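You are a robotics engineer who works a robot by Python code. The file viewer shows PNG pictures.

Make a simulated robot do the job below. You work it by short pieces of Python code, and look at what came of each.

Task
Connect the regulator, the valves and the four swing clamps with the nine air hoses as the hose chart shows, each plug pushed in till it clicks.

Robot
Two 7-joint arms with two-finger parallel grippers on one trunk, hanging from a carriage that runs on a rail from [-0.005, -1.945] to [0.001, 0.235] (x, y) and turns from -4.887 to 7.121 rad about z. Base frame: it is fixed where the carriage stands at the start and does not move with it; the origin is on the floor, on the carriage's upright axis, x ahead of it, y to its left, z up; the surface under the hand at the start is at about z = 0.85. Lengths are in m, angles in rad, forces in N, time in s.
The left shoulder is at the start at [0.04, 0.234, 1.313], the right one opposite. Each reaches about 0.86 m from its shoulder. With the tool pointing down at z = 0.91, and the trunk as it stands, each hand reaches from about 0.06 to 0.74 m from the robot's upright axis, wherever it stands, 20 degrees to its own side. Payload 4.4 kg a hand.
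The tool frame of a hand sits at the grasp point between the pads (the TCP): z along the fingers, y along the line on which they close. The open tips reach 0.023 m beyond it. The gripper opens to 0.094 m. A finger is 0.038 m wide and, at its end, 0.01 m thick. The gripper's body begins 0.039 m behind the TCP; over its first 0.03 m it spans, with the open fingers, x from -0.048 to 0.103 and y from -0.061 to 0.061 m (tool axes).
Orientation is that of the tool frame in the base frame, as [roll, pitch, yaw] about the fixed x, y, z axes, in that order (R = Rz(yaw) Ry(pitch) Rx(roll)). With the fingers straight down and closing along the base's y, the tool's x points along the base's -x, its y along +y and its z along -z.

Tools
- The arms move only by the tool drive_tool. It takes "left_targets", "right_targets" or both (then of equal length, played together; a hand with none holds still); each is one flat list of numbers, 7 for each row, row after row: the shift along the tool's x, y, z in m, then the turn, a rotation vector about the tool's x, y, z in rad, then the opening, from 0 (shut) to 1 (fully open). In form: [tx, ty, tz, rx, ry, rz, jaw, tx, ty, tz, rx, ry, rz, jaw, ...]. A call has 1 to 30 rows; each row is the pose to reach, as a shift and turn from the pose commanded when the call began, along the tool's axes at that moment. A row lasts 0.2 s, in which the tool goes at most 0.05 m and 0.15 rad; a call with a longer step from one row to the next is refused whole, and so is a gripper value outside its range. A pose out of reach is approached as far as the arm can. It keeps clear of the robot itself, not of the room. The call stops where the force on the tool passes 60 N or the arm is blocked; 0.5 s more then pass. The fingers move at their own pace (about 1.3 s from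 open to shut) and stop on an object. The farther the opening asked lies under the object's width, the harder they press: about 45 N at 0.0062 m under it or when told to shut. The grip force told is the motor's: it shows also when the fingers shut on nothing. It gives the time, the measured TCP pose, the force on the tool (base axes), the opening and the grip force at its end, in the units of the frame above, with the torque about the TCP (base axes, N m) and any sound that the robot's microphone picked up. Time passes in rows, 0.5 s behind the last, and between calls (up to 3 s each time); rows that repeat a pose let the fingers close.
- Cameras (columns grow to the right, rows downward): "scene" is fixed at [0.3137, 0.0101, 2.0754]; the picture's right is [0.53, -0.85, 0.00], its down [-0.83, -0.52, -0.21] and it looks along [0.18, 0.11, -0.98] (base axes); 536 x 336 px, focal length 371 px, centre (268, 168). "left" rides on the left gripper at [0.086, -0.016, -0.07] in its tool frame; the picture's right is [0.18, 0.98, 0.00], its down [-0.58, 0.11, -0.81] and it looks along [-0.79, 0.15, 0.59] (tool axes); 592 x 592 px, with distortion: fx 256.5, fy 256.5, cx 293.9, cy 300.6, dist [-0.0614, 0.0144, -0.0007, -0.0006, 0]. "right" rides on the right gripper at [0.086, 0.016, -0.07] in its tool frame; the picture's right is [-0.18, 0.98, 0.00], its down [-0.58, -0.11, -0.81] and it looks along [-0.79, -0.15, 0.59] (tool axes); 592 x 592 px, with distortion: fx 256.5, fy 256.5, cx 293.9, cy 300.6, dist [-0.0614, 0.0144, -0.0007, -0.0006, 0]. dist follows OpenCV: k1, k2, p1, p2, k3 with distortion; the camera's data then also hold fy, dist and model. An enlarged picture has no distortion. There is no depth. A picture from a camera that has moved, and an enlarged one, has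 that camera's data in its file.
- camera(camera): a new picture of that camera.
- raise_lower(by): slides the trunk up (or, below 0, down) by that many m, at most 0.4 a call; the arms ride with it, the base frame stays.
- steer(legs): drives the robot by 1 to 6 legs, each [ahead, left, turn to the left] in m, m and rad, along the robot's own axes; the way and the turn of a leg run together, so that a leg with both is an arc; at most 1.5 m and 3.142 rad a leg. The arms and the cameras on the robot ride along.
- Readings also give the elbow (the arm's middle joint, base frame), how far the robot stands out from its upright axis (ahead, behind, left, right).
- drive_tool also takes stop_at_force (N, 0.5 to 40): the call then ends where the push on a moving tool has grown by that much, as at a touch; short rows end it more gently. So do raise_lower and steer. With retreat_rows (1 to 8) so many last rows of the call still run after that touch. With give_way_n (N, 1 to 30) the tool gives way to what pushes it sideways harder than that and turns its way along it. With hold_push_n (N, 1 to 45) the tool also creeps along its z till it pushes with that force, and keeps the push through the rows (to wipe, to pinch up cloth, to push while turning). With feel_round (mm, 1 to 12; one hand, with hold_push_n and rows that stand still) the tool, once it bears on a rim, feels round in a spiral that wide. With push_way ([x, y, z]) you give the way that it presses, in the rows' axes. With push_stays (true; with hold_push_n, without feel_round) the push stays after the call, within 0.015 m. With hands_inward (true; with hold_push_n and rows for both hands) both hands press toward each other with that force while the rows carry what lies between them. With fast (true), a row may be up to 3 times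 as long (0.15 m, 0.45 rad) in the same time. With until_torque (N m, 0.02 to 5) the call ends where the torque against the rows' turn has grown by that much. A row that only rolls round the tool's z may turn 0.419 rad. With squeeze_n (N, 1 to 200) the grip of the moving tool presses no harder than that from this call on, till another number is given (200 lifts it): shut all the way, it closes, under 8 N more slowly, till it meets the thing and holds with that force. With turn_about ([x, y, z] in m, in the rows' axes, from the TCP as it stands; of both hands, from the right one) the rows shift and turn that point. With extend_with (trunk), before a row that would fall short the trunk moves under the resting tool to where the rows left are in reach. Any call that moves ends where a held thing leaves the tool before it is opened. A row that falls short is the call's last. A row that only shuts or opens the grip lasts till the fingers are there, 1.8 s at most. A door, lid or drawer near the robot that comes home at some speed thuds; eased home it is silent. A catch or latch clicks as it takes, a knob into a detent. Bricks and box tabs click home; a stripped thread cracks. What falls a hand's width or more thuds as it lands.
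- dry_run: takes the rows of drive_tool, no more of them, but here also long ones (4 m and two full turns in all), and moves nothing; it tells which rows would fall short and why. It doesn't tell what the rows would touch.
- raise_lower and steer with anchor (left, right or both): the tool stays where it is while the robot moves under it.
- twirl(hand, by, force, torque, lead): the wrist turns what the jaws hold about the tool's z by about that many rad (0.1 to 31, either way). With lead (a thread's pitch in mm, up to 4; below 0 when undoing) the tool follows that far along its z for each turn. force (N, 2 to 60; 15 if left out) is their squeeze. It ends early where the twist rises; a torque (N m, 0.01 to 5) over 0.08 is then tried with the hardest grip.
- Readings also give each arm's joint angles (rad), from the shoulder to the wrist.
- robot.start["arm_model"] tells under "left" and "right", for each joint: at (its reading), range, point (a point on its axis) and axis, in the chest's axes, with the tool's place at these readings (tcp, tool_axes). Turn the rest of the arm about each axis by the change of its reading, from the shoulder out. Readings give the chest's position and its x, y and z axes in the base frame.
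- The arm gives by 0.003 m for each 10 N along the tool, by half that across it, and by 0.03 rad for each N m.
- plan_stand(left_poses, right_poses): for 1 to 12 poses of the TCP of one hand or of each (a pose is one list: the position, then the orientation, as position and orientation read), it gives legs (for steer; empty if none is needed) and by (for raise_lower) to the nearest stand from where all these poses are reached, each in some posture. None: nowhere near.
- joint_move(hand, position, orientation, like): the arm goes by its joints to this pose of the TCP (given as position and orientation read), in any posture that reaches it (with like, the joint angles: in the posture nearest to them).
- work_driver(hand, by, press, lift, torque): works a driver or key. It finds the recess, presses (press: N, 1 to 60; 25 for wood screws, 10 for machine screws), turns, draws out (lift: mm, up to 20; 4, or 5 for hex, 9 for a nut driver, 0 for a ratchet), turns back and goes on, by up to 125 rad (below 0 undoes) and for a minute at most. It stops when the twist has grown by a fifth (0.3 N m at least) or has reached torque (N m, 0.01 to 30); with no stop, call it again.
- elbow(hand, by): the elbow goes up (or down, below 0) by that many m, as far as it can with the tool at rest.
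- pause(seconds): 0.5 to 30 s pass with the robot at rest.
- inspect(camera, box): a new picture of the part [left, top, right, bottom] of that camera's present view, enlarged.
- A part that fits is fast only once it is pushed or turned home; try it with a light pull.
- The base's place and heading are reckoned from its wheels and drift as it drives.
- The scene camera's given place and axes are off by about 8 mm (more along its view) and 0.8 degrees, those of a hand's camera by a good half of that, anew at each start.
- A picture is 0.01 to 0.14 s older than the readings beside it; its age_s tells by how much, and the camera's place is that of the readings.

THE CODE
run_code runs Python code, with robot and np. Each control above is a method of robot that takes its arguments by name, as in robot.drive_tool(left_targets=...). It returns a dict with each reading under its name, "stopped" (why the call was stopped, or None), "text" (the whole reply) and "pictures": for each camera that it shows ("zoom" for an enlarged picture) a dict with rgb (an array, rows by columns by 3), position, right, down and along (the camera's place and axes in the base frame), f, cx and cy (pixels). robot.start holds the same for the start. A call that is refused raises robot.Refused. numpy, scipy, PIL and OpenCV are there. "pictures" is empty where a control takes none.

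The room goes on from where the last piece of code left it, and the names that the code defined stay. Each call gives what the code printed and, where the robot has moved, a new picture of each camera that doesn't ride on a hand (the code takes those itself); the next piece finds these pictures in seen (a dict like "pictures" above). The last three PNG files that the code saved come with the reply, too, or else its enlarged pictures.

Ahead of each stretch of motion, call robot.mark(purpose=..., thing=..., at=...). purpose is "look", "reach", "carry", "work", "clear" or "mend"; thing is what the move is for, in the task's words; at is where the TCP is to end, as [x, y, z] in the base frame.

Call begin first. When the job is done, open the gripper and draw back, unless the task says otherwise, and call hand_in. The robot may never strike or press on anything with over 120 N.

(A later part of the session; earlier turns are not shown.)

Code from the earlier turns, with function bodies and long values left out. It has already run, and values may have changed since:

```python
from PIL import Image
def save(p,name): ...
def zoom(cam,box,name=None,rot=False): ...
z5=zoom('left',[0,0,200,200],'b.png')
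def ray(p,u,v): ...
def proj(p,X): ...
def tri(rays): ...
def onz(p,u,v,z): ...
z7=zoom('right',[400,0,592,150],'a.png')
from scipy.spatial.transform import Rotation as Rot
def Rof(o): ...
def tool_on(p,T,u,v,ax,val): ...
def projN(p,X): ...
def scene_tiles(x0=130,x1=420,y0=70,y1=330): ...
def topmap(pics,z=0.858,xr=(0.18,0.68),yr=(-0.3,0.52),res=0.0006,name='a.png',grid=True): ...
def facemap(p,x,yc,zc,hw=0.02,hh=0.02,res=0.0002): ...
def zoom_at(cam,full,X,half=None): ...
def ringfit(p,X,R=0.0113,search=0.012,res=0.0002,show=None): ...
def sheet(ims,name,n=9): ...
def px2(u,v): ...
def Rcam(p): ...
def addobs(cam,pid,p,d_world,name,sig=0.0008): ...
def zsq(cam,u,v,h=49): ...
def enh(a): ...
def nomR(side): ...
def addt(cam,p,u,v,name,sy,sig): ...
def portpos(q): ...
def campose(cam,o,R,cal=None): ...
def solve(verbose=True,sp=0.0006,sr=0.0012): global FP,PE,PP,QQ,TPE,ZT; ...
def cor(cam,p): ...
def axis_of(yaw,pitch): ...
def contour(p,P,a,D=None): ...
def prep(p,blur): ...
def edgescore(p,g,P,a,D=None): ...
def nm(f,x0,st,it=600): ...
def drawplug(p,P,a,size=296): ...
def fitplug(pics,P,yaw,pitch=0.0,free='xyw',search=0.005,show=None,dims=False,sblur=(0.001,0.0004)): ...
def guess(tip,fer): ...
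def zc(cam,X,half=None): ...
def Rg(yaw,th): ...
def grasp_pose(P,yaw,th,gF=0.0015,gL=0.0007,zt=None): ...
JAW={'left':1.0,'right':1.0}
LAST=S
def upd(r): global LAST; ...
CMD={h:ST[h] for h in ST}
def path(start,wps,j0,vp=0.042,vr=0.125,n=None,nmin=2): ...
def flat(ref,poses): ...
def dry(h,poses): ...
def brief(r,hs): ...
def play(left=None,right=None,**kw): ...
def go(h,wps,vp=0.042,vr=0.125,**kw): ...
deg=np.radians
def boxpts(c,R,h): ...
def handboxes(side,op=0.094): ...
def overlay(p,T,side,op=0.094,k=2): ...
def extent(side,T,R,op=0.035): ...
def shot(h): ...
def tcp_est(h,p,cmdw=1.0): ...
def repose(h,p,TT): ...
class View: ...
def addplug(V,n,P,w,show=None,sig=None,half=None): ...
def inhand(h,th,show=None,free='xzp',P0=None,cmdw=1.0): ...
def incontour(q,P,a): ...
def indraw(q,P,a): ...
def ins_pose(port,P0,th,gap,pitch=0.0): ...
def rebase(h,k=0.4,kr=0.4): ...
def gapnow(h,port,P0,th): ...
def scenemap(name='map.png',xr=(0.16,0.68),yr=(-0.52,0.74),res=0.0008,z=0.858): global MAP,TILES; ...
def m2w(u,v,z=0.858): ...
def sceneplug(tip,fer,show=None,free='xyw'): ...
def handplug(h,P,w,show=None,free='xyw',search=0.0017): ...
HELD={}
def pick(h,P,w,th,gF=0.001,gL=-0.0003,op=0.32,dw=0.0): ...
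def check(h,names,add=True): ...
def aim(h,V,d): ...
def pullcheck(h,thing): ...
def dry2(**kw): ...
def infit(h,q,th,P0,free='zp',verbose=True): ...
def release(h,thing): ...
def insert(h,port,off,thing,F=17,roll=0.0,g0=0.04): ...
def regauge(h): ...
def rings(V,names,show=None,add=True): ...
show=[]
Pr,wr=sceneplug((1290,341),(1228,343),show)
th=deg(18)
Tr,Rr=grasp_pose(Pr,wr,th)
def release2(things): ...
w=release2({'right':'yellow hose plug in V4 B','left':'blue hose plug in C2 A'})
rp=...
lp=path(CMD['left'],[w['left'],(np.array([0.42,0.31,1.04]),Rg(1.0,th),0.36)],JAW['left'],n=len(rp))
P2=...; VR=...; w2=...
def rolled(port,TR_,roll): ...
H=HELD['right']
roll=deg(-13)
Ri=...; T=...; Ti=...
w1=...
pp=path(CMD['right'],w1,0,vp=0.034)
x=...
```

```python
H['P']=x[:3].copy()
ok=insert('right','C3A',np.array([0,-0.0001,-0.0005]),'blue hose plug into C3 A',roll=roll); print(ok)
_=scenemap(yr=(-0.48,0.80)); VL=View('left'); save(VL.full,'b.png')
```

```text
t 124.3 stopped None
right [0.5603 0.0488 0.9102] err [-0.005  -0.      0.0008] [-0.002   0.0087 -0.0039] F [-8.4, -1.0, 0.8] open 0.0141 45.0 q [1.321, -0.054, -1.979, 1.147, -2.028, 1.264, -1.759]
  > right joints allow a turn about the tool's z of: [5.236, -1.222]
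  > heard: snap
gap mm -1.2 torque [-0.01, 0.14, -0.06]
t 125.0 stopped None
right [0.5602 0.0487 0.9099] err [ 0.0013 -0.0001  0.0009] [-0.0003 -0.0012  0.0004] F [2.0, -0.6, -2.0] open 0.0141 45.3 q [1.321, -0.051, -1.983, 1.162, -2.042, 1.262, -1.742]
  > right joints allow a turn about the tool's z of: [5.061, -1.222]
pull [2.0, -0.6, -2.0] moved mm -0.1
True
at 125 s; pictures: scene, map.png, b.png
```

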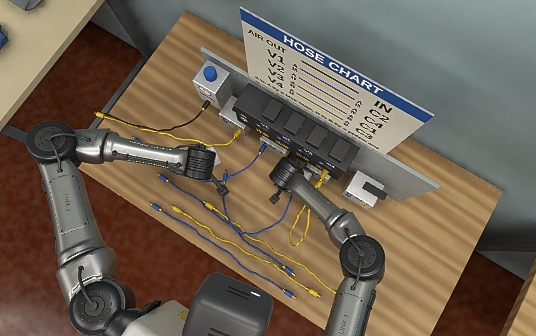

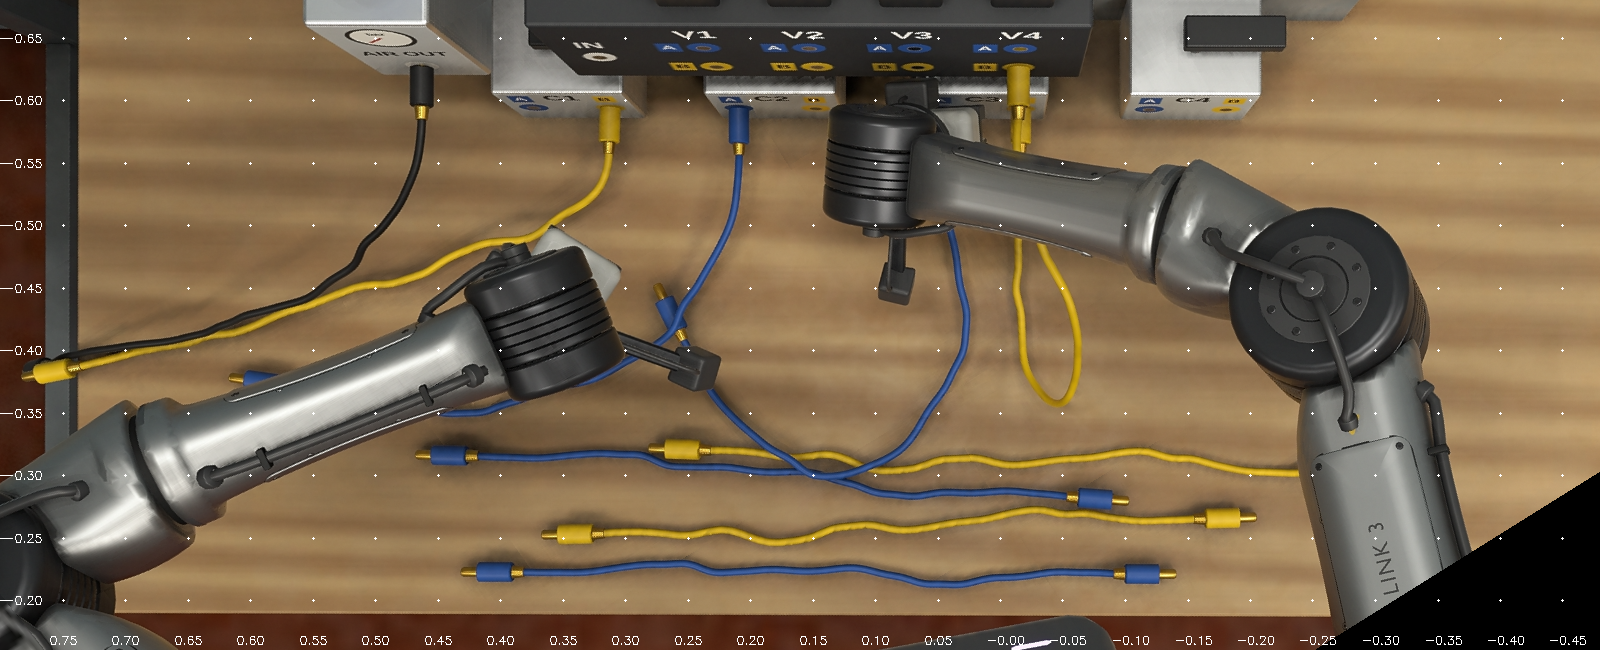

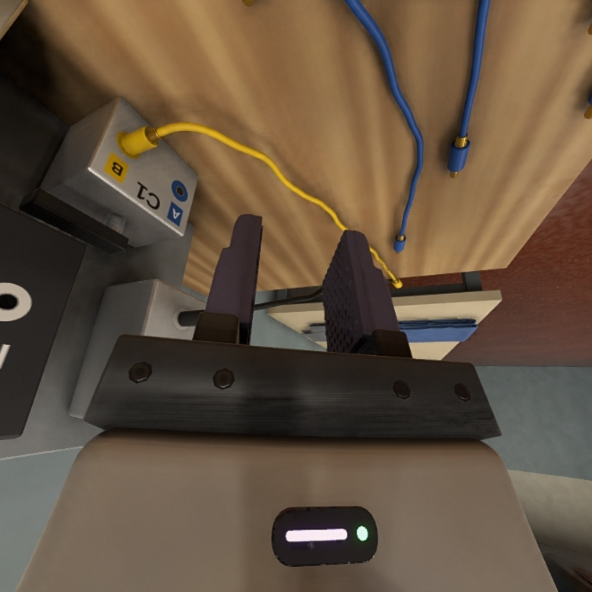

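```python
show=[]; Pb,wb=sceneplug((657,285),(684,340),show); sheet(show,'b.png',1)
VS=View('scene'); z=VS.z(Pb+[-0.02,-0.01,0]); topmap([VS.full,z],0.86,(0.32,0.50),(0.16,0.36),0.0002,'a.png');
```

```text
plug [0.4399 0.2687 0.8579 0.4442 0.    ] 2.87
at 125 s; pictures: b.png, a.png
```

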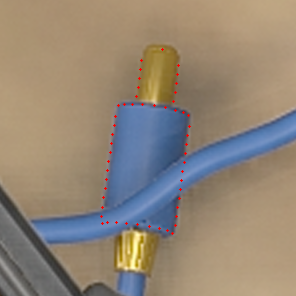

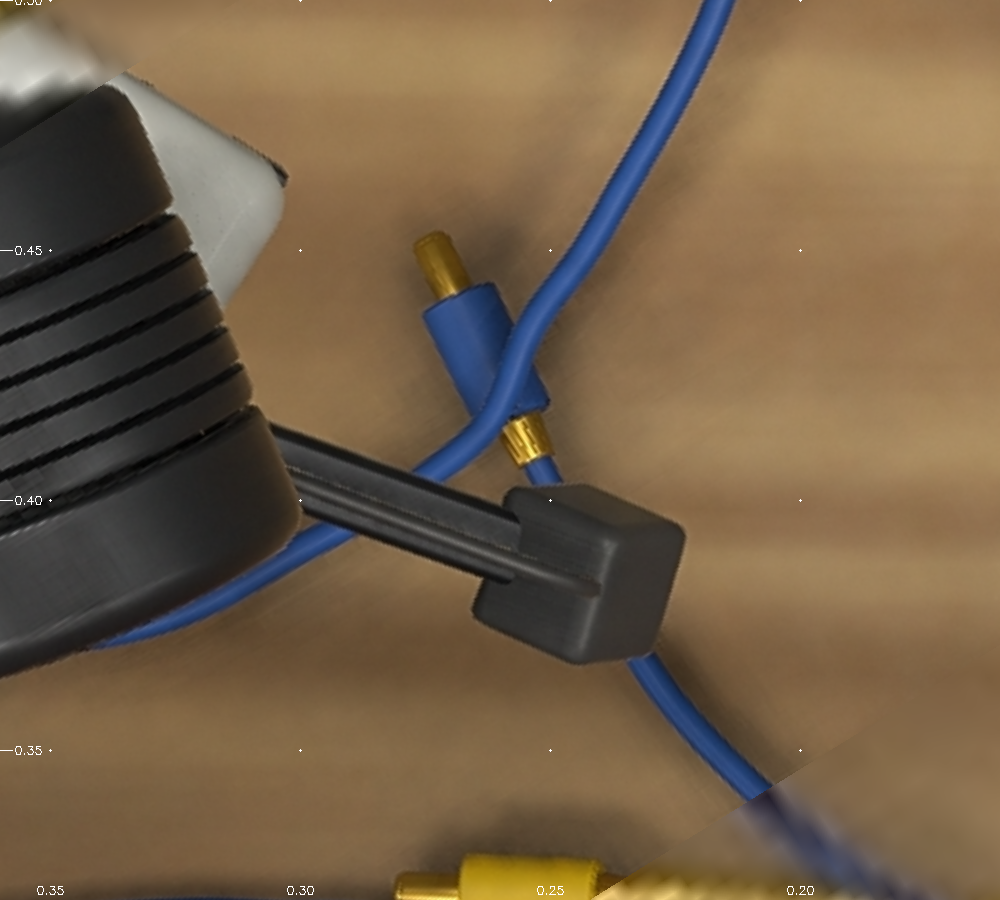

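```python
print('solenoid front top',tri([ray(cor('left',z5),215,340),ray(cor('right',z7),205,298)]))
show=[]; Pr,wr=guess(*[( (0.52-y)/0.0006,(0.68-x_)/0.0006) for x_,y in((0.299,-0.289),(0.301,-0.24))]) if False else (np.array([0.2995,-0.276,ZT+0.008]),-1.6)
th=deg(18); Tr,Rr=grasp_pose(Pr,wr,th)
w=release2({'right':'blue hose plug in C3 A'})
ab=axis_of(wb,0); Tb,Rb=grasp_pose(Pb-0.045*ab,wb+0.04,deg(4))
rp=path(CMD['right'],[w['right'],(np.array([0.47,0.05,1.04]),Rg(-0.2,th),0.36),(np.array([0.39,-0.09,1.07]),Rg(-0.8,deg(14)),0.36),(np.array([0.32,-0.24,0.985]),Rg(-1.45,deg(15)),0.36),(Tr+[0,0,0.045],Rr,0.36)],JAW['right'])
lp=path(CMD['left'],[(Tb+[0.005,0.02,0.09],Rg(0.65,deg(8)),0.36),(Tb+[0,0,0.02],Rb,0.36)],JAW['left'],vp=0.022)
lp=[(CMD['left'][0],CMD['left'][1],JAW['left'])]*(len(rp)-len(lp))+lp; print(len(rp),len(lp))
if dry2(left=lp,right=rp):
    robot.mark(purpose='reach',thing='free end of the blue hose in C3 A (left hand) and yellow hose for C2 B (right hand)',at=grasp_pose(Pb,wb,deg(13))[0].tolist())
    play(left=lp,right=rp); rebase('left',0.25,0.25); rebase('right',0.25,0.25)
    VL=View('left'); save(VL.full,'b.png'); pc=VL.z(Pb-0.01*ab,60); Image.fromarray(drawplug(pc,Pb,ab,500)).save('a.png')
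    _=scenemap(yr=(-0.48,0.80))
```

```text
solenoid front top (array([0.5982, 0.0598, 1.1347]), [0.0, 0.0])
t 126.0 stopped None
right [0.56   0.0483 0.9091] err [ 0.0003 -0.0005  0.0001] [-0.0003 -0.0012  0.0004] F [0.1, 0.1, 0.0] open 0.0312 0.1 q [1.321, -0.049, -1.984, 1.168, -2.042, 1.262, -1.74]
  > right joints allow a turn about the tool's z of: [5.061, -1.222]
18 18
every row is in reach
t 130.1 stopped None
left [0.3818 0.2374 0.8939] err [ 0.0021 -0.0017 -0.0009] [-0.0048 -0.005   0.0019] F [-0.1, 0.5, -0.1] open 0.0343 0.0 q [1.157, 0.901, -1.878, 2.054, 0.93, -1.175, 1.827]
right [ 0.2999 -0.249   0.9224] err [-0.0004  0.0003 -0.0009] [ 0.0033  0.0033 -0.0037] F [0.2, 0.0, 0.2] open 0.0342 0.0 q [1.143, 0.881, -1.927, 2.278, -2.246, 1.578, 0.016]
  > left joints allow a turn about the tool's z of: [5.061, -1.396]
  > right joints allow a turn about the tool's z of: [3.316, -3.316]
at 130 s; pictures: scene, b.png, a.png, map.png
```

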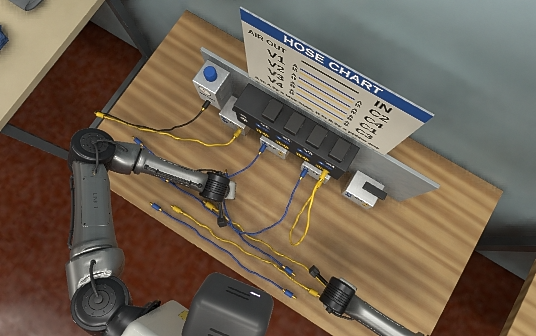

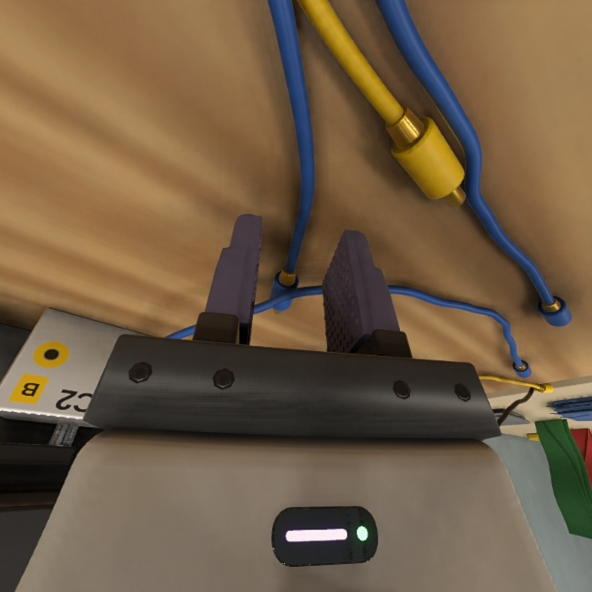

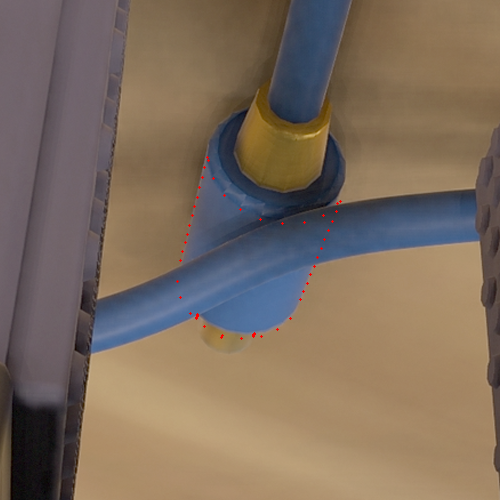

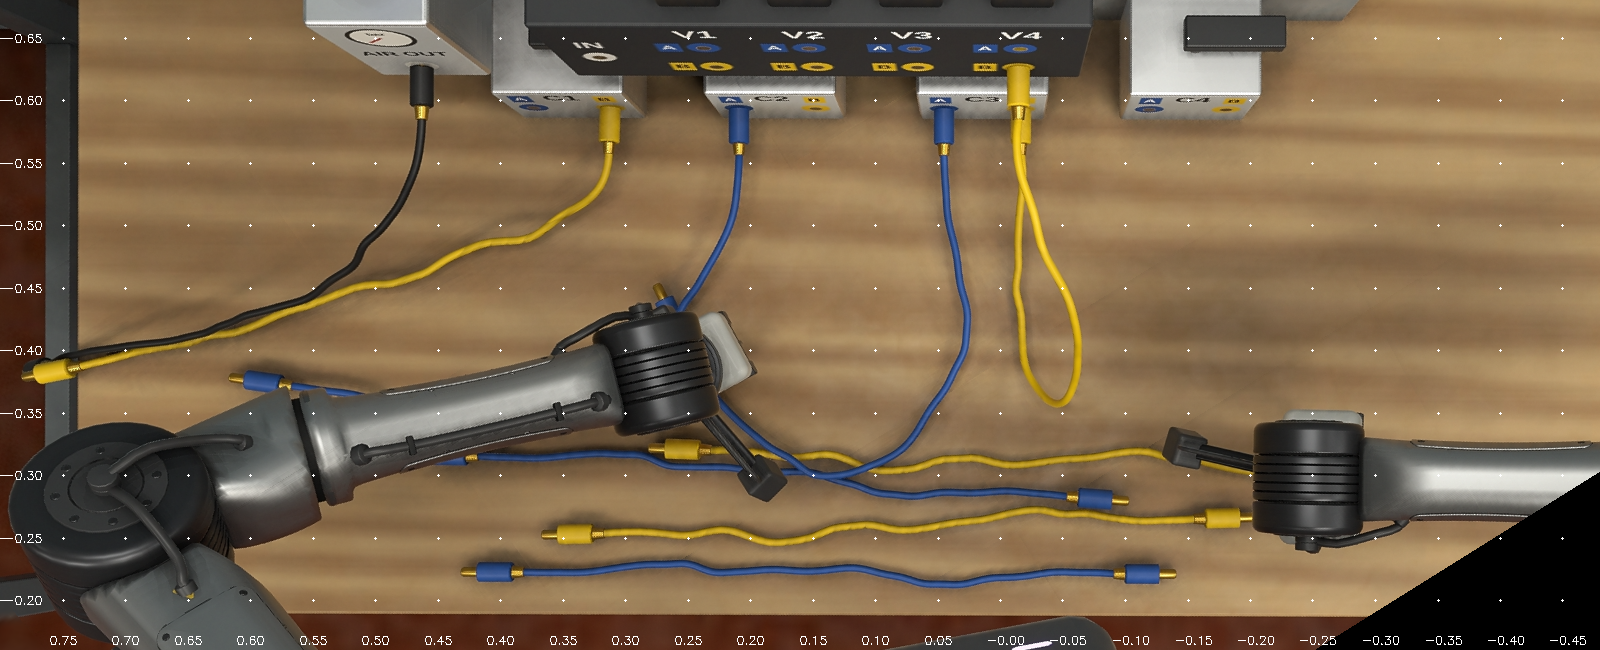

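```python
rebase('left',0.3,0.2)
Ta,Ra=grasp_pose(Pb-0.04*ab,wb+0.03,deg(4),gF=0,gL=0.0008); Tc,Rc=grasp_pose(Pb+0.009*ab,wb,deg(6),gF=0,gL=0.0008)
robot.mark(purpose='mend',thing='push the crossing hose off the blue plug',at=Tc.tolist())
r=go('left',[(Ta,Ra,0.36),(Tc,Rc,0.34)],vp=0.012)
VL=View('left'); pc=VL.z(Pb-0.01*ab,70); Image.fromarray(drawplug(pc,Pb,ab,592)).save('a.png'); save(VL.full,'b.png')
```

```text
t 132.3 stopped None
left [0.4289 0.2632 0.8755] err [ 0.0001 -0.0002 -0.    ] [0.0003 0.0054 0.0036] F [-0.6, 0.7, -0.3] open 0.032 0.1 q [1.182, 0.88, -1.888, 1.885, 0.983, -1.096, 1.663]
  > left joints allow a turn about the tool's z of: [4.887, -1.396]
at 132 s; pictures: scene, a.png, b.png
```

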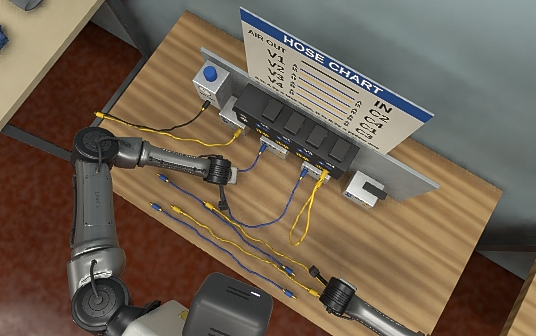

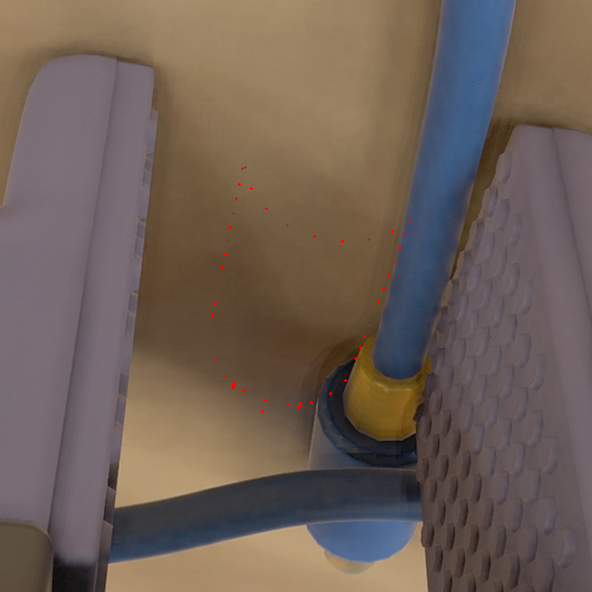

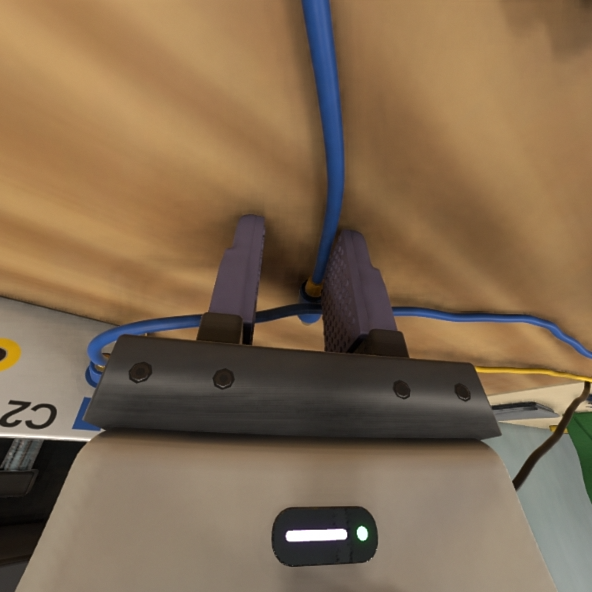

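```python
lb=np.array([-ab[1],ab[0],0]); show=[]
best=None
for ds in(0.02,0.026,0.032):
    P_=Pb+ds*ab+0.011*lb; pc=VL.z(P_-0.01*ab,50); x,s=fitplug([pc],P_,wb+0.05,free='xyw',search=0.0034,show=show,sblur=(0.0006,0.0003,0.00015)); print((x[:3]-Pb)@ab,(x[:3]-Pb)@lb,x[3]-wb,s)
    if best is None or s>best[1]: best=(x,s)
x=best[0]; x2,s=fitplug([pc],x[:3],x[3],free='xyzwp',search=0,show=show,sblur=(0.0003,0.00015)); print((x2[:3]-Pb)@ab,(x2[:3]-Pb)@lb,x2[2],x2[3]-wb,x2[4],s)
sheet(show,'a.png',4)
```

```text
0.01981537617599945 0.008228850678072438 -0.009118102764039127 0.8718742105379331
0.03242074368833871 0.013593480937731568 0.1798411889133092 0.966636036750769
0.03310443598012429 0.013937789947926294 0.19215500210528685 0.9839499355700142
0.03306069734475503 0.014051570768111346 0.8579243107946081 0.19144155730284435 0.021244145133507482 1.0020157978030382
at 132 s; pictures: a.png
```

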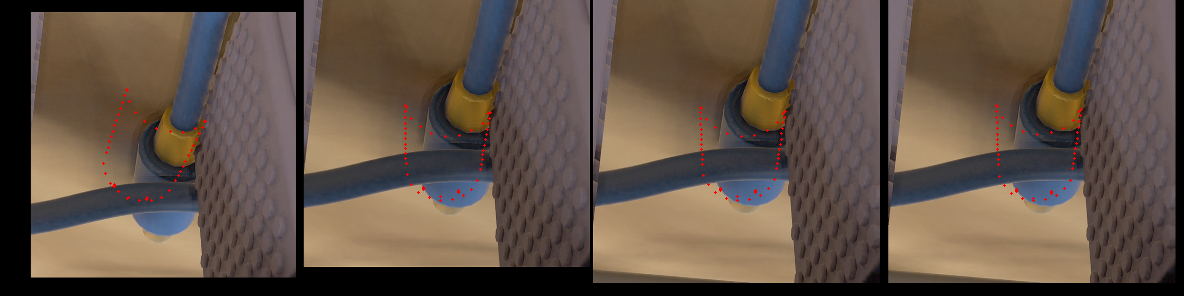

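```python
pc=VL.z(Pb-0.01*ab,70)
for n,uv,h_ in(('front',(362,560),0.016),('rear',(376,465),0.016),('ferrule',(394,380),0.0125),('stem',(347,573),0.012),('hose',(360,495),0.019)):
    X=onz(pc,*uv,ZT+h_); print(n,round((X-Pb)@ab*1000,1),round((X-Pb)@lb*1000,1))
T,R=VL.T; print('F',(T+R@[-0.019,0,0.023]-Pb)@ab)
Pn=Pb+0.0355*ab+0.016*lb; Image.fromarray(indraw(pc,Pn,axis_of(wb+0.13,0))).save('a.png')
```

```text
front 38.1 18.8
rear 10.6 13.9
ferrule -3.2 12.7
stem 51.7 19.6
hose 13.4 12.5
F 0.009037954072678184
at 132 s; pictures: a.png
```

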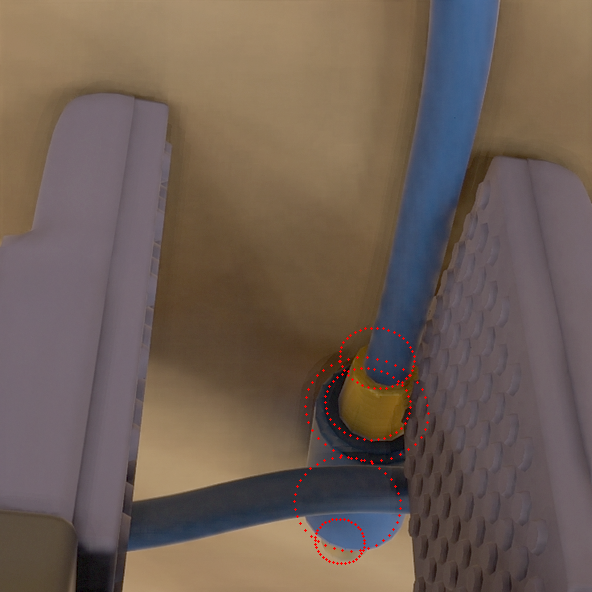

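```python
wn=wb+0.12; an=axis_of(wn,0); Pn=Pb+0.037*ab+0.017*lb-(VL.T[0]-CMD['left'][0])*[1,1,0]
T,R=grasp_pose(Pn,wn,deg(6),gF=0.0295,gL=0.0003)
robot.mark(purpose='mend',thing='draw the blue plug out from under the crossing hose',at=(T-0.06*an).tolist())
r=play(left=path(CMD['left'],[(T,R,0.25)],JAW['left'],vp=0.012)+[(T,R,0.0),(T,R,0.0)])
VL=View('left'); pc=VL.z(Pn-0.02*an,60); save(pc,'a.png')
```

```text
t 134.6 stopped None
left [0.425  0.2727 0.8747] err [ 0.002  -0.     -0.0003] [ 0.0026 -0.0011  0.0035] F [-0.3, 0.1, 0.9] open 0.0049 44.8 q [1.159, 0.904, -1.869, 1.899, 0.963, -1.114, 1.775]
  > left joints allow a turn about the tool's z of: [5.061, -1.396]
at 135 s; pictures: scene, a.png
```

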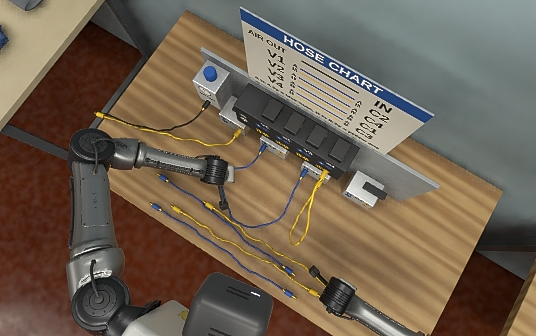

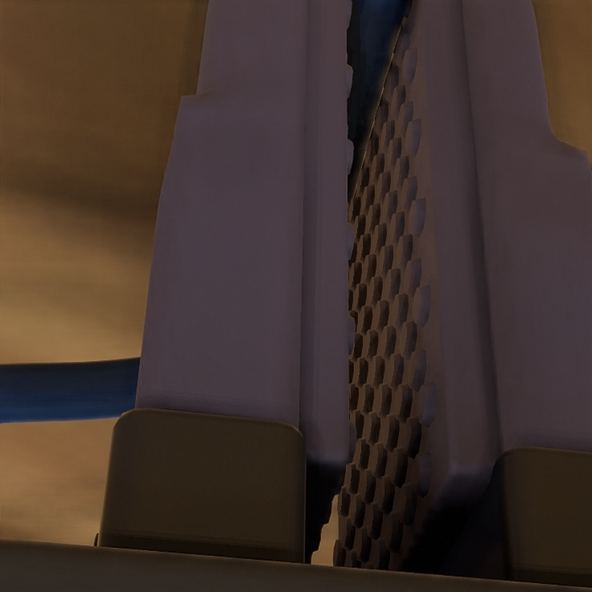

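```python
T,R=CMD['left']; Td=np.array([0.378,0.165,T[2]+0.002])
wps=[(T-0.02*an+[0,0,0.022],Rg(wn,deg(-12)),0),(T-0.065*an+[0,-0.015,0.04],Rg(wn-0.1,deg(-26)),0),(Td+[-0.004,0.02,0.025],Rg(0.3,deg(-8)),0),(Td,Rg(0.25,deg(6)),0)]
pp=path(CMD['left'],wps,0,vp=0.022)
if dry2(left=pp):
    r=play(left=pp+[(Td,Rg(0.25,deg(6)),0.34)])
    VL=View('left'); save(VL.full,'b.png'); _=scenemap(xr=(0.2,0.62),yr=(-0.1,0.45),res=0.0005)
```

```text
every row is in reach
t 137.9 stopped None
left [0.3795 0.1648 0.876 ] err [ 0.0015 -0.0002 -0.001 ] [-0.0024 -0.0009  0.0003] F [-0.1, 0.6, -0.7] open 0.0318 0.1 q [1.152, 0.702, -1.927, 2.018, 0.857, -1.206, 1.789]
  > left joints allow a turn about the tool's z of: [5.236, -2.793]
at 138 s; pictures: scene, b.png, map.png
```

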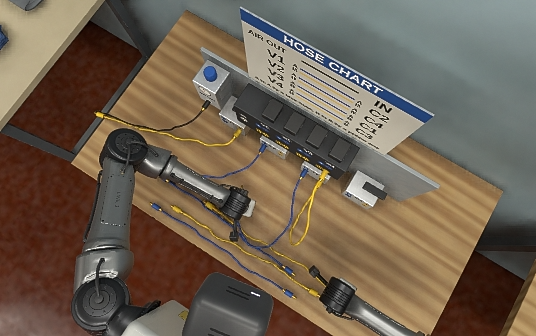

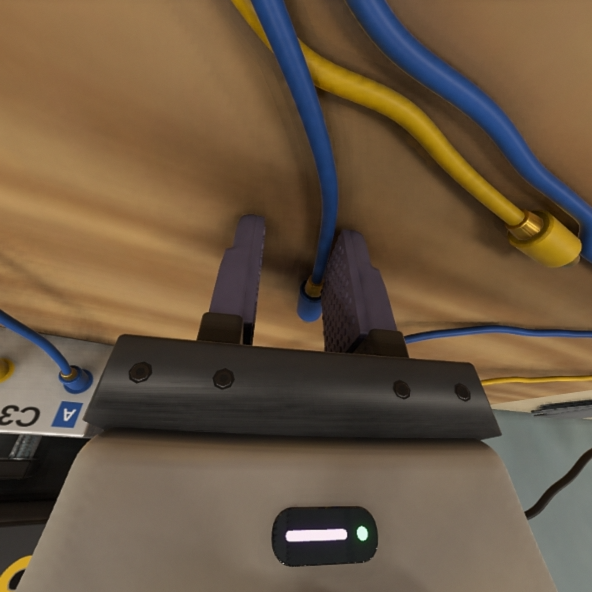

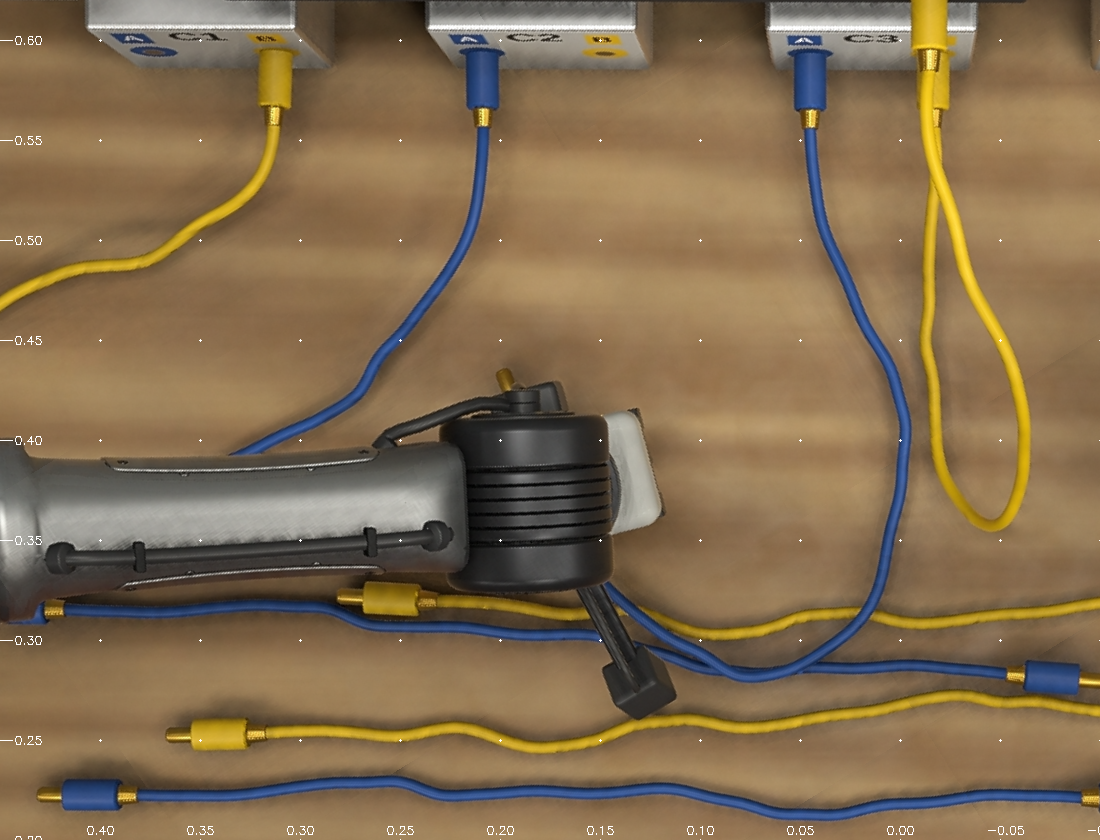

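```python
a_=axis_of(0.25,0); l_=np.array([-a_[1],a_[0],0]); P_=CMD['left'][0]+0.05*a_+0.017*l_; P_[2]=ZT+0.008; show=[]
P2,w2=handplug('left',P_,0.37,show,search=0.005); VL=View('left')
th=deg(13); T,R=grasp_pose(P2-(VL.T[0]-CMD['left'][0])*[1,1,0],w2,th,gF=0.002,gL=0.0006)
sheet(show,'a.png',1)
```

```text
hand fit [0.4233 0.1937 0.8579 0.3055 0.    ] [ 1.0425 -0.1446  0.    ] -0.064 1.51 pose-cmd [ 0.7556  0.0516 -0.6414]
at 138 s; pictures: a.png
```

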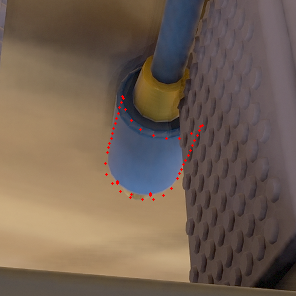

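```python
w2=0.35; a_=axis_of(w2,0); T,R=grasp_pose(P2-0.003*a_-(VL.T[0]-CMD['left'][0])*[1,1,0],w2,th,gF=0.002,gL=0.002)
robot.mark(purpose='reach',thing='free end of the blue hose in C3 A, for V4 A',at=T.tolist())
r=go('left',[(T-0.02*a_+[0,0,0.001],Rg(w2,deg(9)),0.4),(T,R,0.38)],vp=0.014)
show=[]; P3,w3=handplug('left',P2-0.002*a_,w2,show,search=0.0067); VL=View('left'); sheet(show,'a.png',1); save(VL.full,'b.png')
```

```text
t 139.8 stopped None
left [0.3966 0.1841 0.877 ] err [ 0.001   0.0003 -0.0015] [ 0.0045 -0.0049  0.0002] F [0.2, 0.4, 0.3] open 0.0359 0.1 q [1.147, 0.726, -1.929, 2.018, 0.726, -1.246, 1.911]
  > left joints allow a turn about the tool's z of: [5.236, -2.618]
hand fit [0.4269 0.2001 0.8579 0.4833 0.    ] [5.5302 7.138  0.    ] 0.133 1.0 pose-cmd [ 0.6283  0.2724 -0.9441]
at 140 s; pictures: scene, a.png, b.png
```

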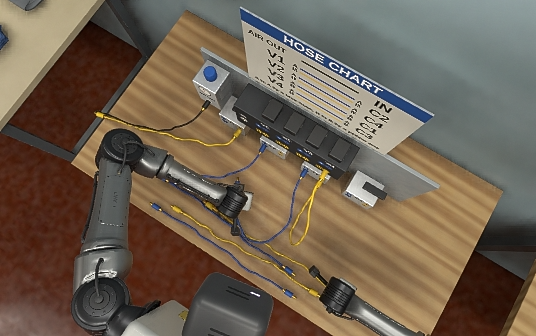

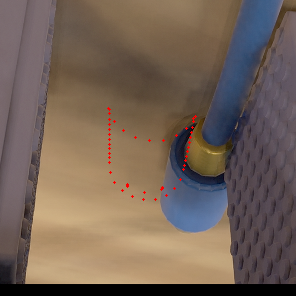

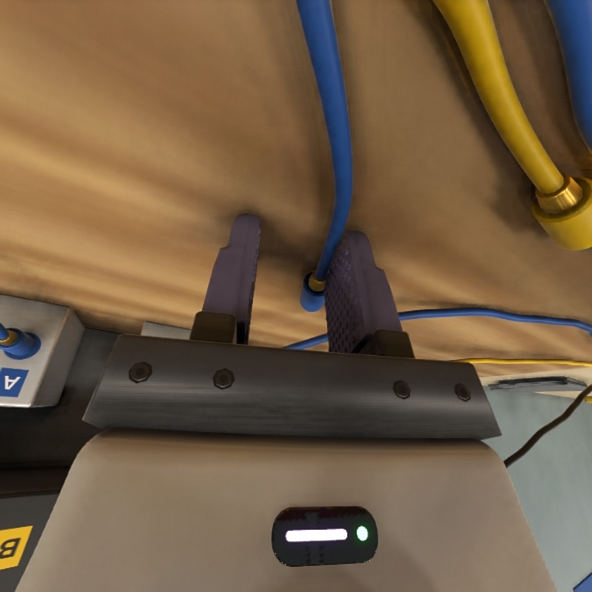

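```python
T,R=CMD['left']; l_=np.array([-np.sin(0.35),np.cos(0.35),0])
r=go('left',[(T-0.006*l_+[0,0,0.016],R,0.38),(T+0.012*a_+0.012*l_+[0,0,0.034],Rg(0.42,th),0.38)],vp=0.016); rebase('left',0.3,0.2)
VL=View('left'); save(VL.full,'b.png')
```

```text
t 141.7 stopped None
left [0.4025 0.2001 0.9106] err [-0.0002  0.0009 -0.0019] [ 0.002  -0.0058 -0.0025] F [0.7, -0.2, 0.3] open 0.0359 0.1 q [1.203, 0.782, -1.899, 2.077, 0.794, -1.288, 1.932]
  > left joints allow a turn about the tool's z of: [5.236, -2.618]
at 142 s; pictures: scene, b.png
```

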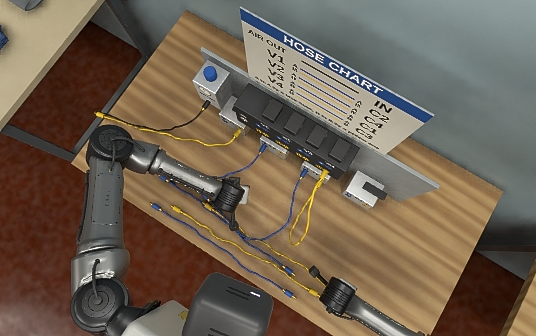

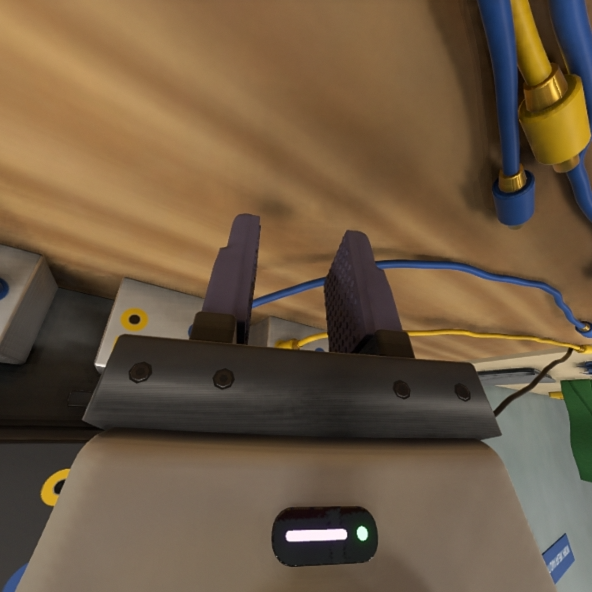

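```python
A=onz(VL.full,515,222,ZT+0.012); B=onz(VL.full,512,178,ZT+0.011); print(A,B)
w_=np.arctan2(*(A-B)[[1,0]]); P_=A.copy(); P_[2]=ZT+0.008; show=[]
P2,w2=handplug('left',P_,w_,show,search=0.005)
pc=VL.z(P2-0.01*axis_of(w2,0),50); x,s=fitplug([pc],P2,w2,free='xyzwp',search=0,sblur=(0.0003,0.00012),show=show); print(x[:5],s); sheet(show,'a.png',2)
print('yellow tip',onz(VL.full,568,170,ZT+0.008))
z=cor('left',repose('left',zoom('left',[420,60,592,260],'b.png'),VL.T))
_=scenemap(xr=(0.2,0.62),yr=(-0.1,0.45),res=0.0005)
```

```text
[0.3425 0.2985 0.8619] [0.333  0.2657 0.8609]
hand fit [0.3408 0.2962 0.8579 1.3105 0.    ] [-1.7146 -2.2596  0.    ] 0.021 2.07 pose-cmd [ 0.1102  0.3266 -0.7124]
[0.3409 0.2975 0.8571 1.3104 0.0007] 2.079605102438086
yellow tip [0.317  0.2837 0.8579]
at 142 s; pictures: a.png, b.png, map.png
```

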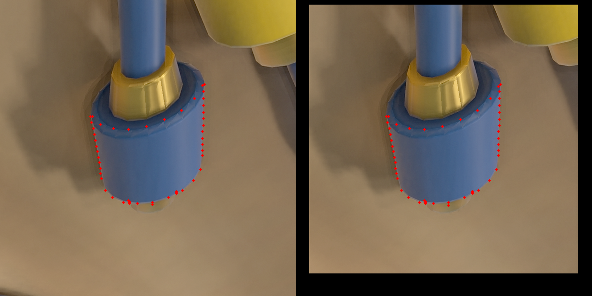

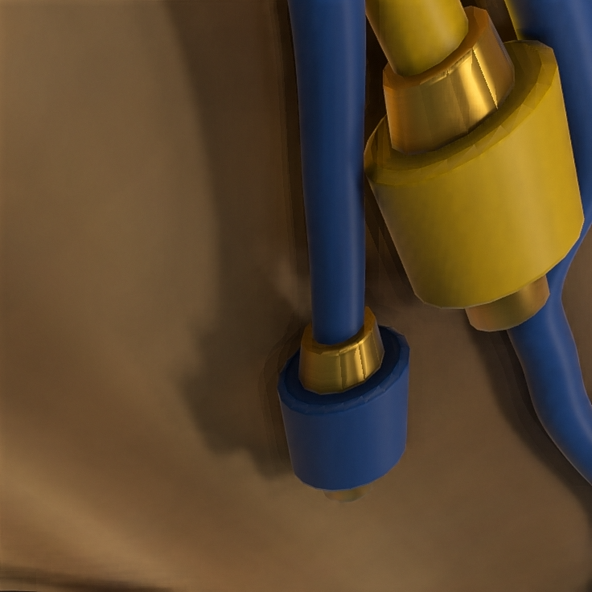

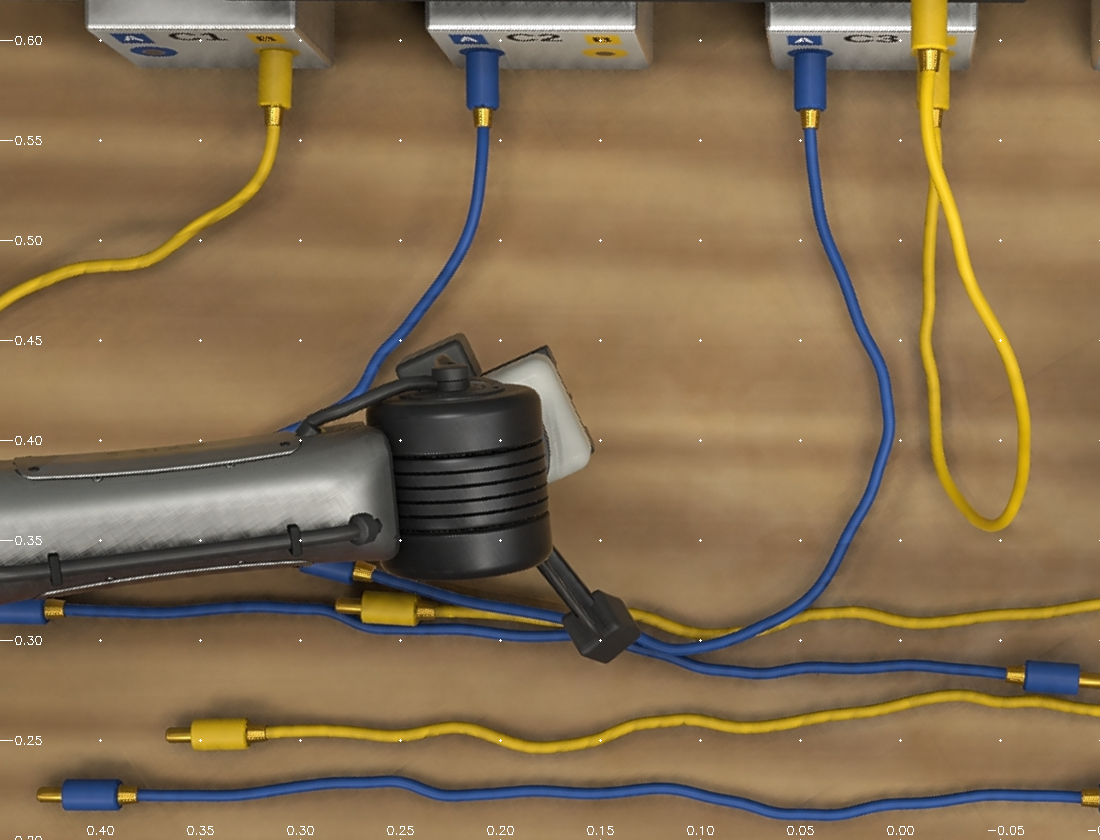

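```python
PB2,wB2=P2,w2
show=[]; P2,w2=handplug('right',Pr,wr,show,search=0.0067); VR=View('right'); save(VR.full,'b.png')
pc=VR.z(P2-0.01*axis_of(w2,0),50); x,s=fitplug([pc],P2,w2,free='xyzwp',search=0,sblur=(0.0003,0.00012),show=show); print(x[:5],s); sheet(show,'a.png',2)
```

```text
hand fit [ 0.3005 -0.2747  0.8579 -1.6227  0.    ] [0.9847 1.2525 0.    ] -0.023 2.47 pose-cmd [-0.3961  0.0702 -0.0699]
[ 0.3003 -0.2764  0.8566 -1.6228  0.0074] 2.490729598053174
at 142 s; pictures: b.png, a.png
```

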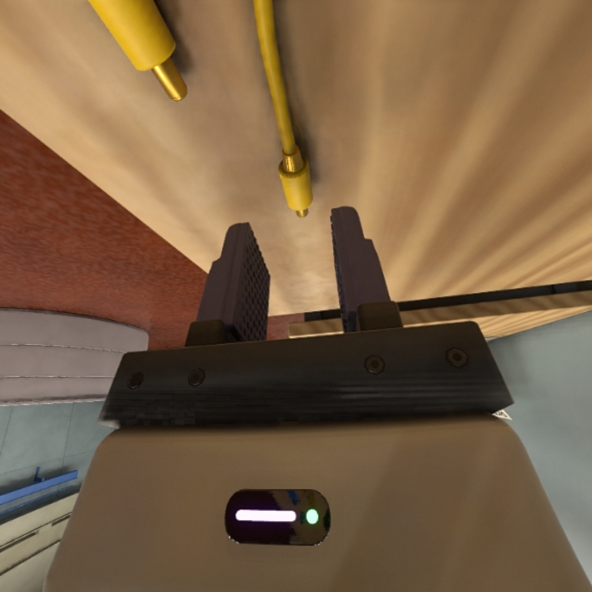

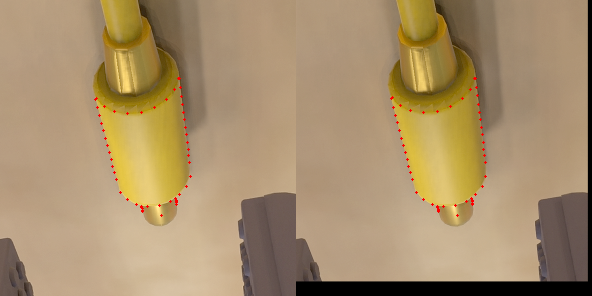

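```python
th=deg(18)
robot.mark(purpose='reach',thing='yellow hose for C2 B, right plug',at=grasp_pose(P2,w2,th)[0].tolist())
q=pick('right',P2-(VR.T[0]-CMD['right'][0])*[1,1,0]+[0,-0.0005,0],w2,th,gF=0.002); x=regauge('right'); HELD['right']['P']=x[:3].copy()
if 0.0125<LAST['right_opening']<0.016:
    T,R=CMD['right']; Tl,Rl=grasp_pose(PB2,wB2,deg(13))
    lp=path(CMD['left'],[(Tl+[0,0,0.034],Rl,0.3)],JAW['left'],vp=0.03); rp=path(CMD['right'],[(T+[0.004,-0.042,0.015],R,0)],0,n=len(lp))
    robot.mark(purpose='mend',thing='draw the yellow hose away from the blue plug so that it can be gripped',at=rp[-1][0].tolist())
    play(left=lp,right=rp); rebase('left',0.25,0.25); VL=View('left'); save(VL.full,'b.png')
```

```text
t 144.0 stopped None
right [ 0.3018 -0.2493  0.8768] err [-0.0005 -0.0011 -0.0005] [-0.0028  0.0017 -0.0014] F [0.2, 0.3, 1.1] open 0.0138 45.4 q [1.084, 0.833, -1.969, 2.164, -2.307, 1.504, 0.031]
  > right joints allow a turn about the tool's z of: [3.665, -3.316]
in hand [0.     0.     0.1537] yaw,pitch [ 0.     -0.0083] 1.98
t 146.8 stopped None
left [0.3352 0.2731 0.9113] err [0.0009 0.0012 0.0001] [-0.0001 -0.0046 -0.003 ] F [-0.2, -0.6, 0.6] open 0.0283 0.1 q [1.052, 0.983, -1.792, 2.208, 0.815, -1.454, 2.698]
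right [ 0.3065 -0.2913  0.8933] err [ 0.0002 -0.0011  0.001 ] [-0.0028  0.0017 -0.0014] F [-0.4, 0.4, 0.3] open 0.0138 45.0 q [1.124, 0.96, -1.972, 2.196, -2.304, 1.471, -0.065]
  > left joints allow a turn about the tool's z of: [5.934, -0.349]
  > right joints allow a turn about the tool's z of: [3.316, -3.142]
at 147 s; pictures: scene, a.png, b.png
```

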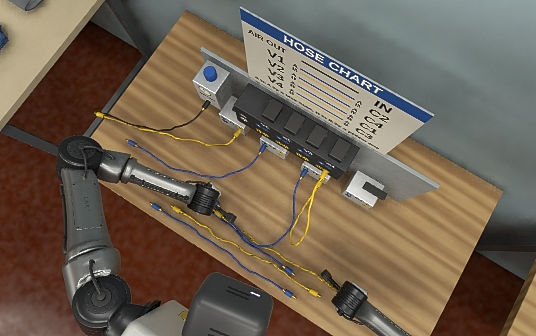

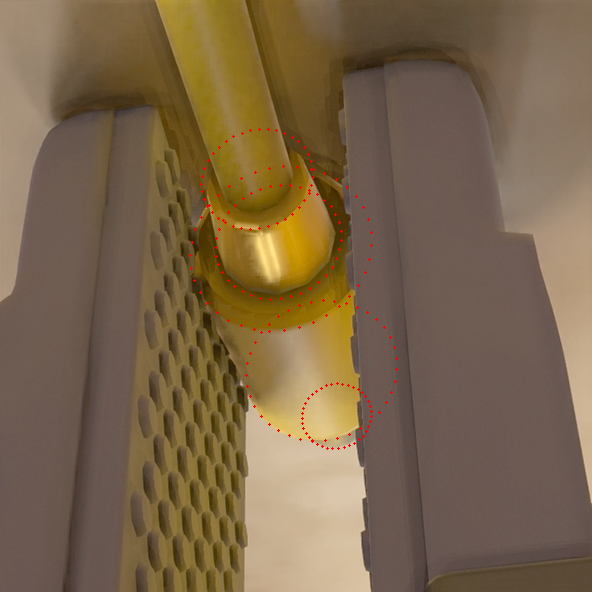

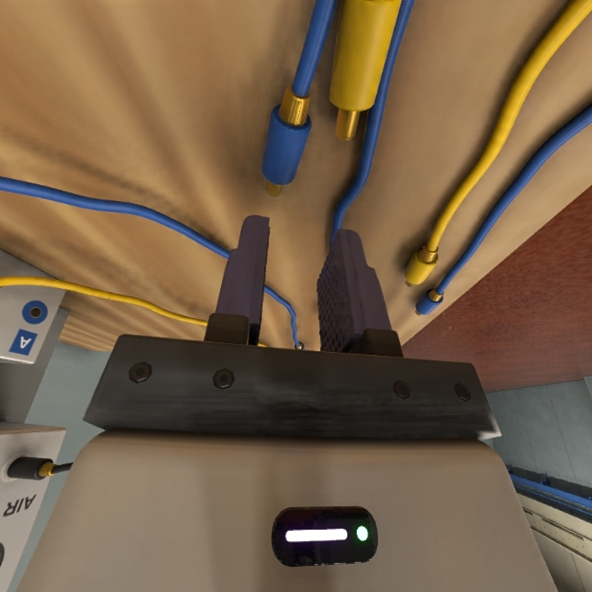

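```python
def rough(V,front,rear):
    A=onz(V.full,*front,ZT+0.016); B=onz(V.full,*rear,ZT+0.016); w_=np.arctan2(*(A-B)[[1,0]]); A[2]=ZT+0.008; return A,w_
show=[]; PB2,wB2=handplug('left',*rough(VL,(277,184),(289,127)),show,search=0.005)
a_=axis_of(wB2,0); l_=np.array([-a_[1],a_[0],0])
for n,uv,h_ in(('yellow front centre',(351,110),0.016),('yellow front edge',(330,97),0.008),('stem tip',(345,139),0.01),('hose',(376,115),0.003),('hose',(368,160),0.003),('hose',(355,192),0.003),('hose',(338,215),0.003)):
    X=onz(VL.full,*uv,ZT+h_); print(n,round((X-PB2)@a_*1000,1),round((X-PB2)@l_*1000,1))
sheet(show,'a.png',1); topmap([VL.full],0.858,(0.26,0.40),(0.17,0.34),0.0002,'b.png');
```

```text
hand fit [0.3443 0.2559 0.8579 1.2181 0.    ] [ 0.1357 -0.0386  0.    ] -0.041 1.8 pose-cmd [0.3865 0.5236 0.0442]
yellow front centre -38.0 17.5
yellow front edge -36.0 11.0
stem tip -24.6 21.9
hose -33.0 31.3
hose -14.5 38.2
hose 4.2 41.3
hose 22.6 39.8
at 147 s; pictures: a.png, b.png
```

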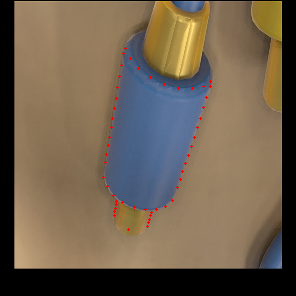

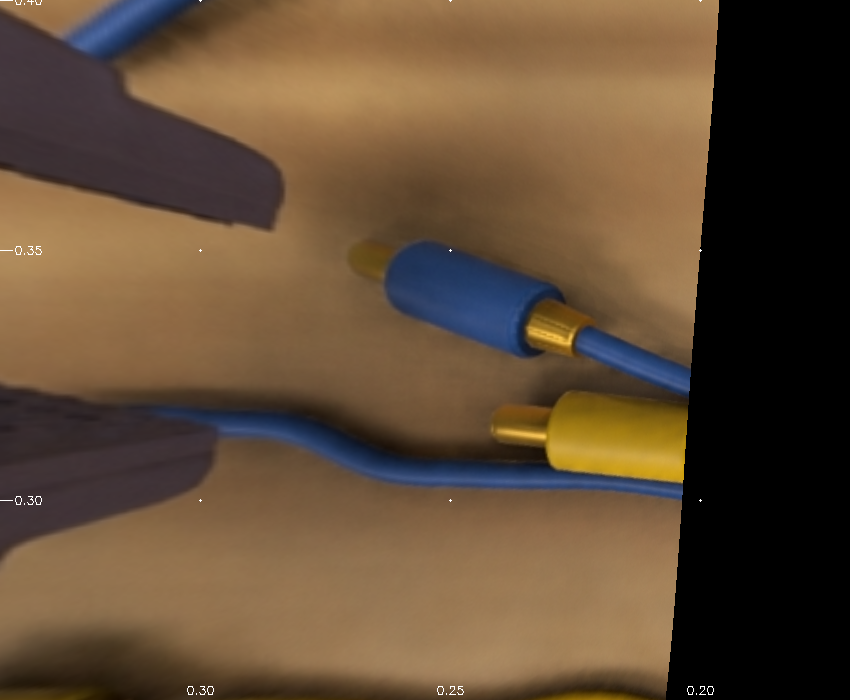

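```python
th=deg(13); Pc=PB2-(VL.T[0]-CMD['left'][0])*[1,1,0]
T,R=grasp_pose(Pc,wB2,th,gF=0.002,gL=0.0006)
robot.mark(purpose='reach',thing='free end of the blue hose in C3 A, for V4 A',at=T.tolist())
j=0.0205/0.094
pp=path(CMD['left'],[(T+0.021*a_+[0,0,0.022],R,j),(T+0.021*a_-0.001*l_+[0,0,0.001],R,j)],JAW['left'],vp=0.012)
pp+=[(T+0.015*a_-0.0015*l_,R,j),(T+0.009*a_-0.001*l_,R,j),(T+0.004*a_+0.0005*l_,R,j),(T+0.002*l_,R,j)]
r=play(left=pp); VL=View('left'); pc=VL.z(PB2-0.012*a_,75); Image.fromarray(indraw(pc,PB2,a_)).save('a.png')
```

```text
t 149.3 stopped None
left [0.3336 0.2326 0.8776] err [0.0004 0.0007 0.0005] [ 0.0046 -0.0023  0.0053] F [-0.1, 0.1, 1.0] open 0.0201 0.3 q [0.984, 0.848, -1.801, 2.133, 0.747, -1.464, 2.697]
  > left joints allow a turn about the tool's z of: [6.109, -1.92]
at 149 s; pictures: scene, a.png
```

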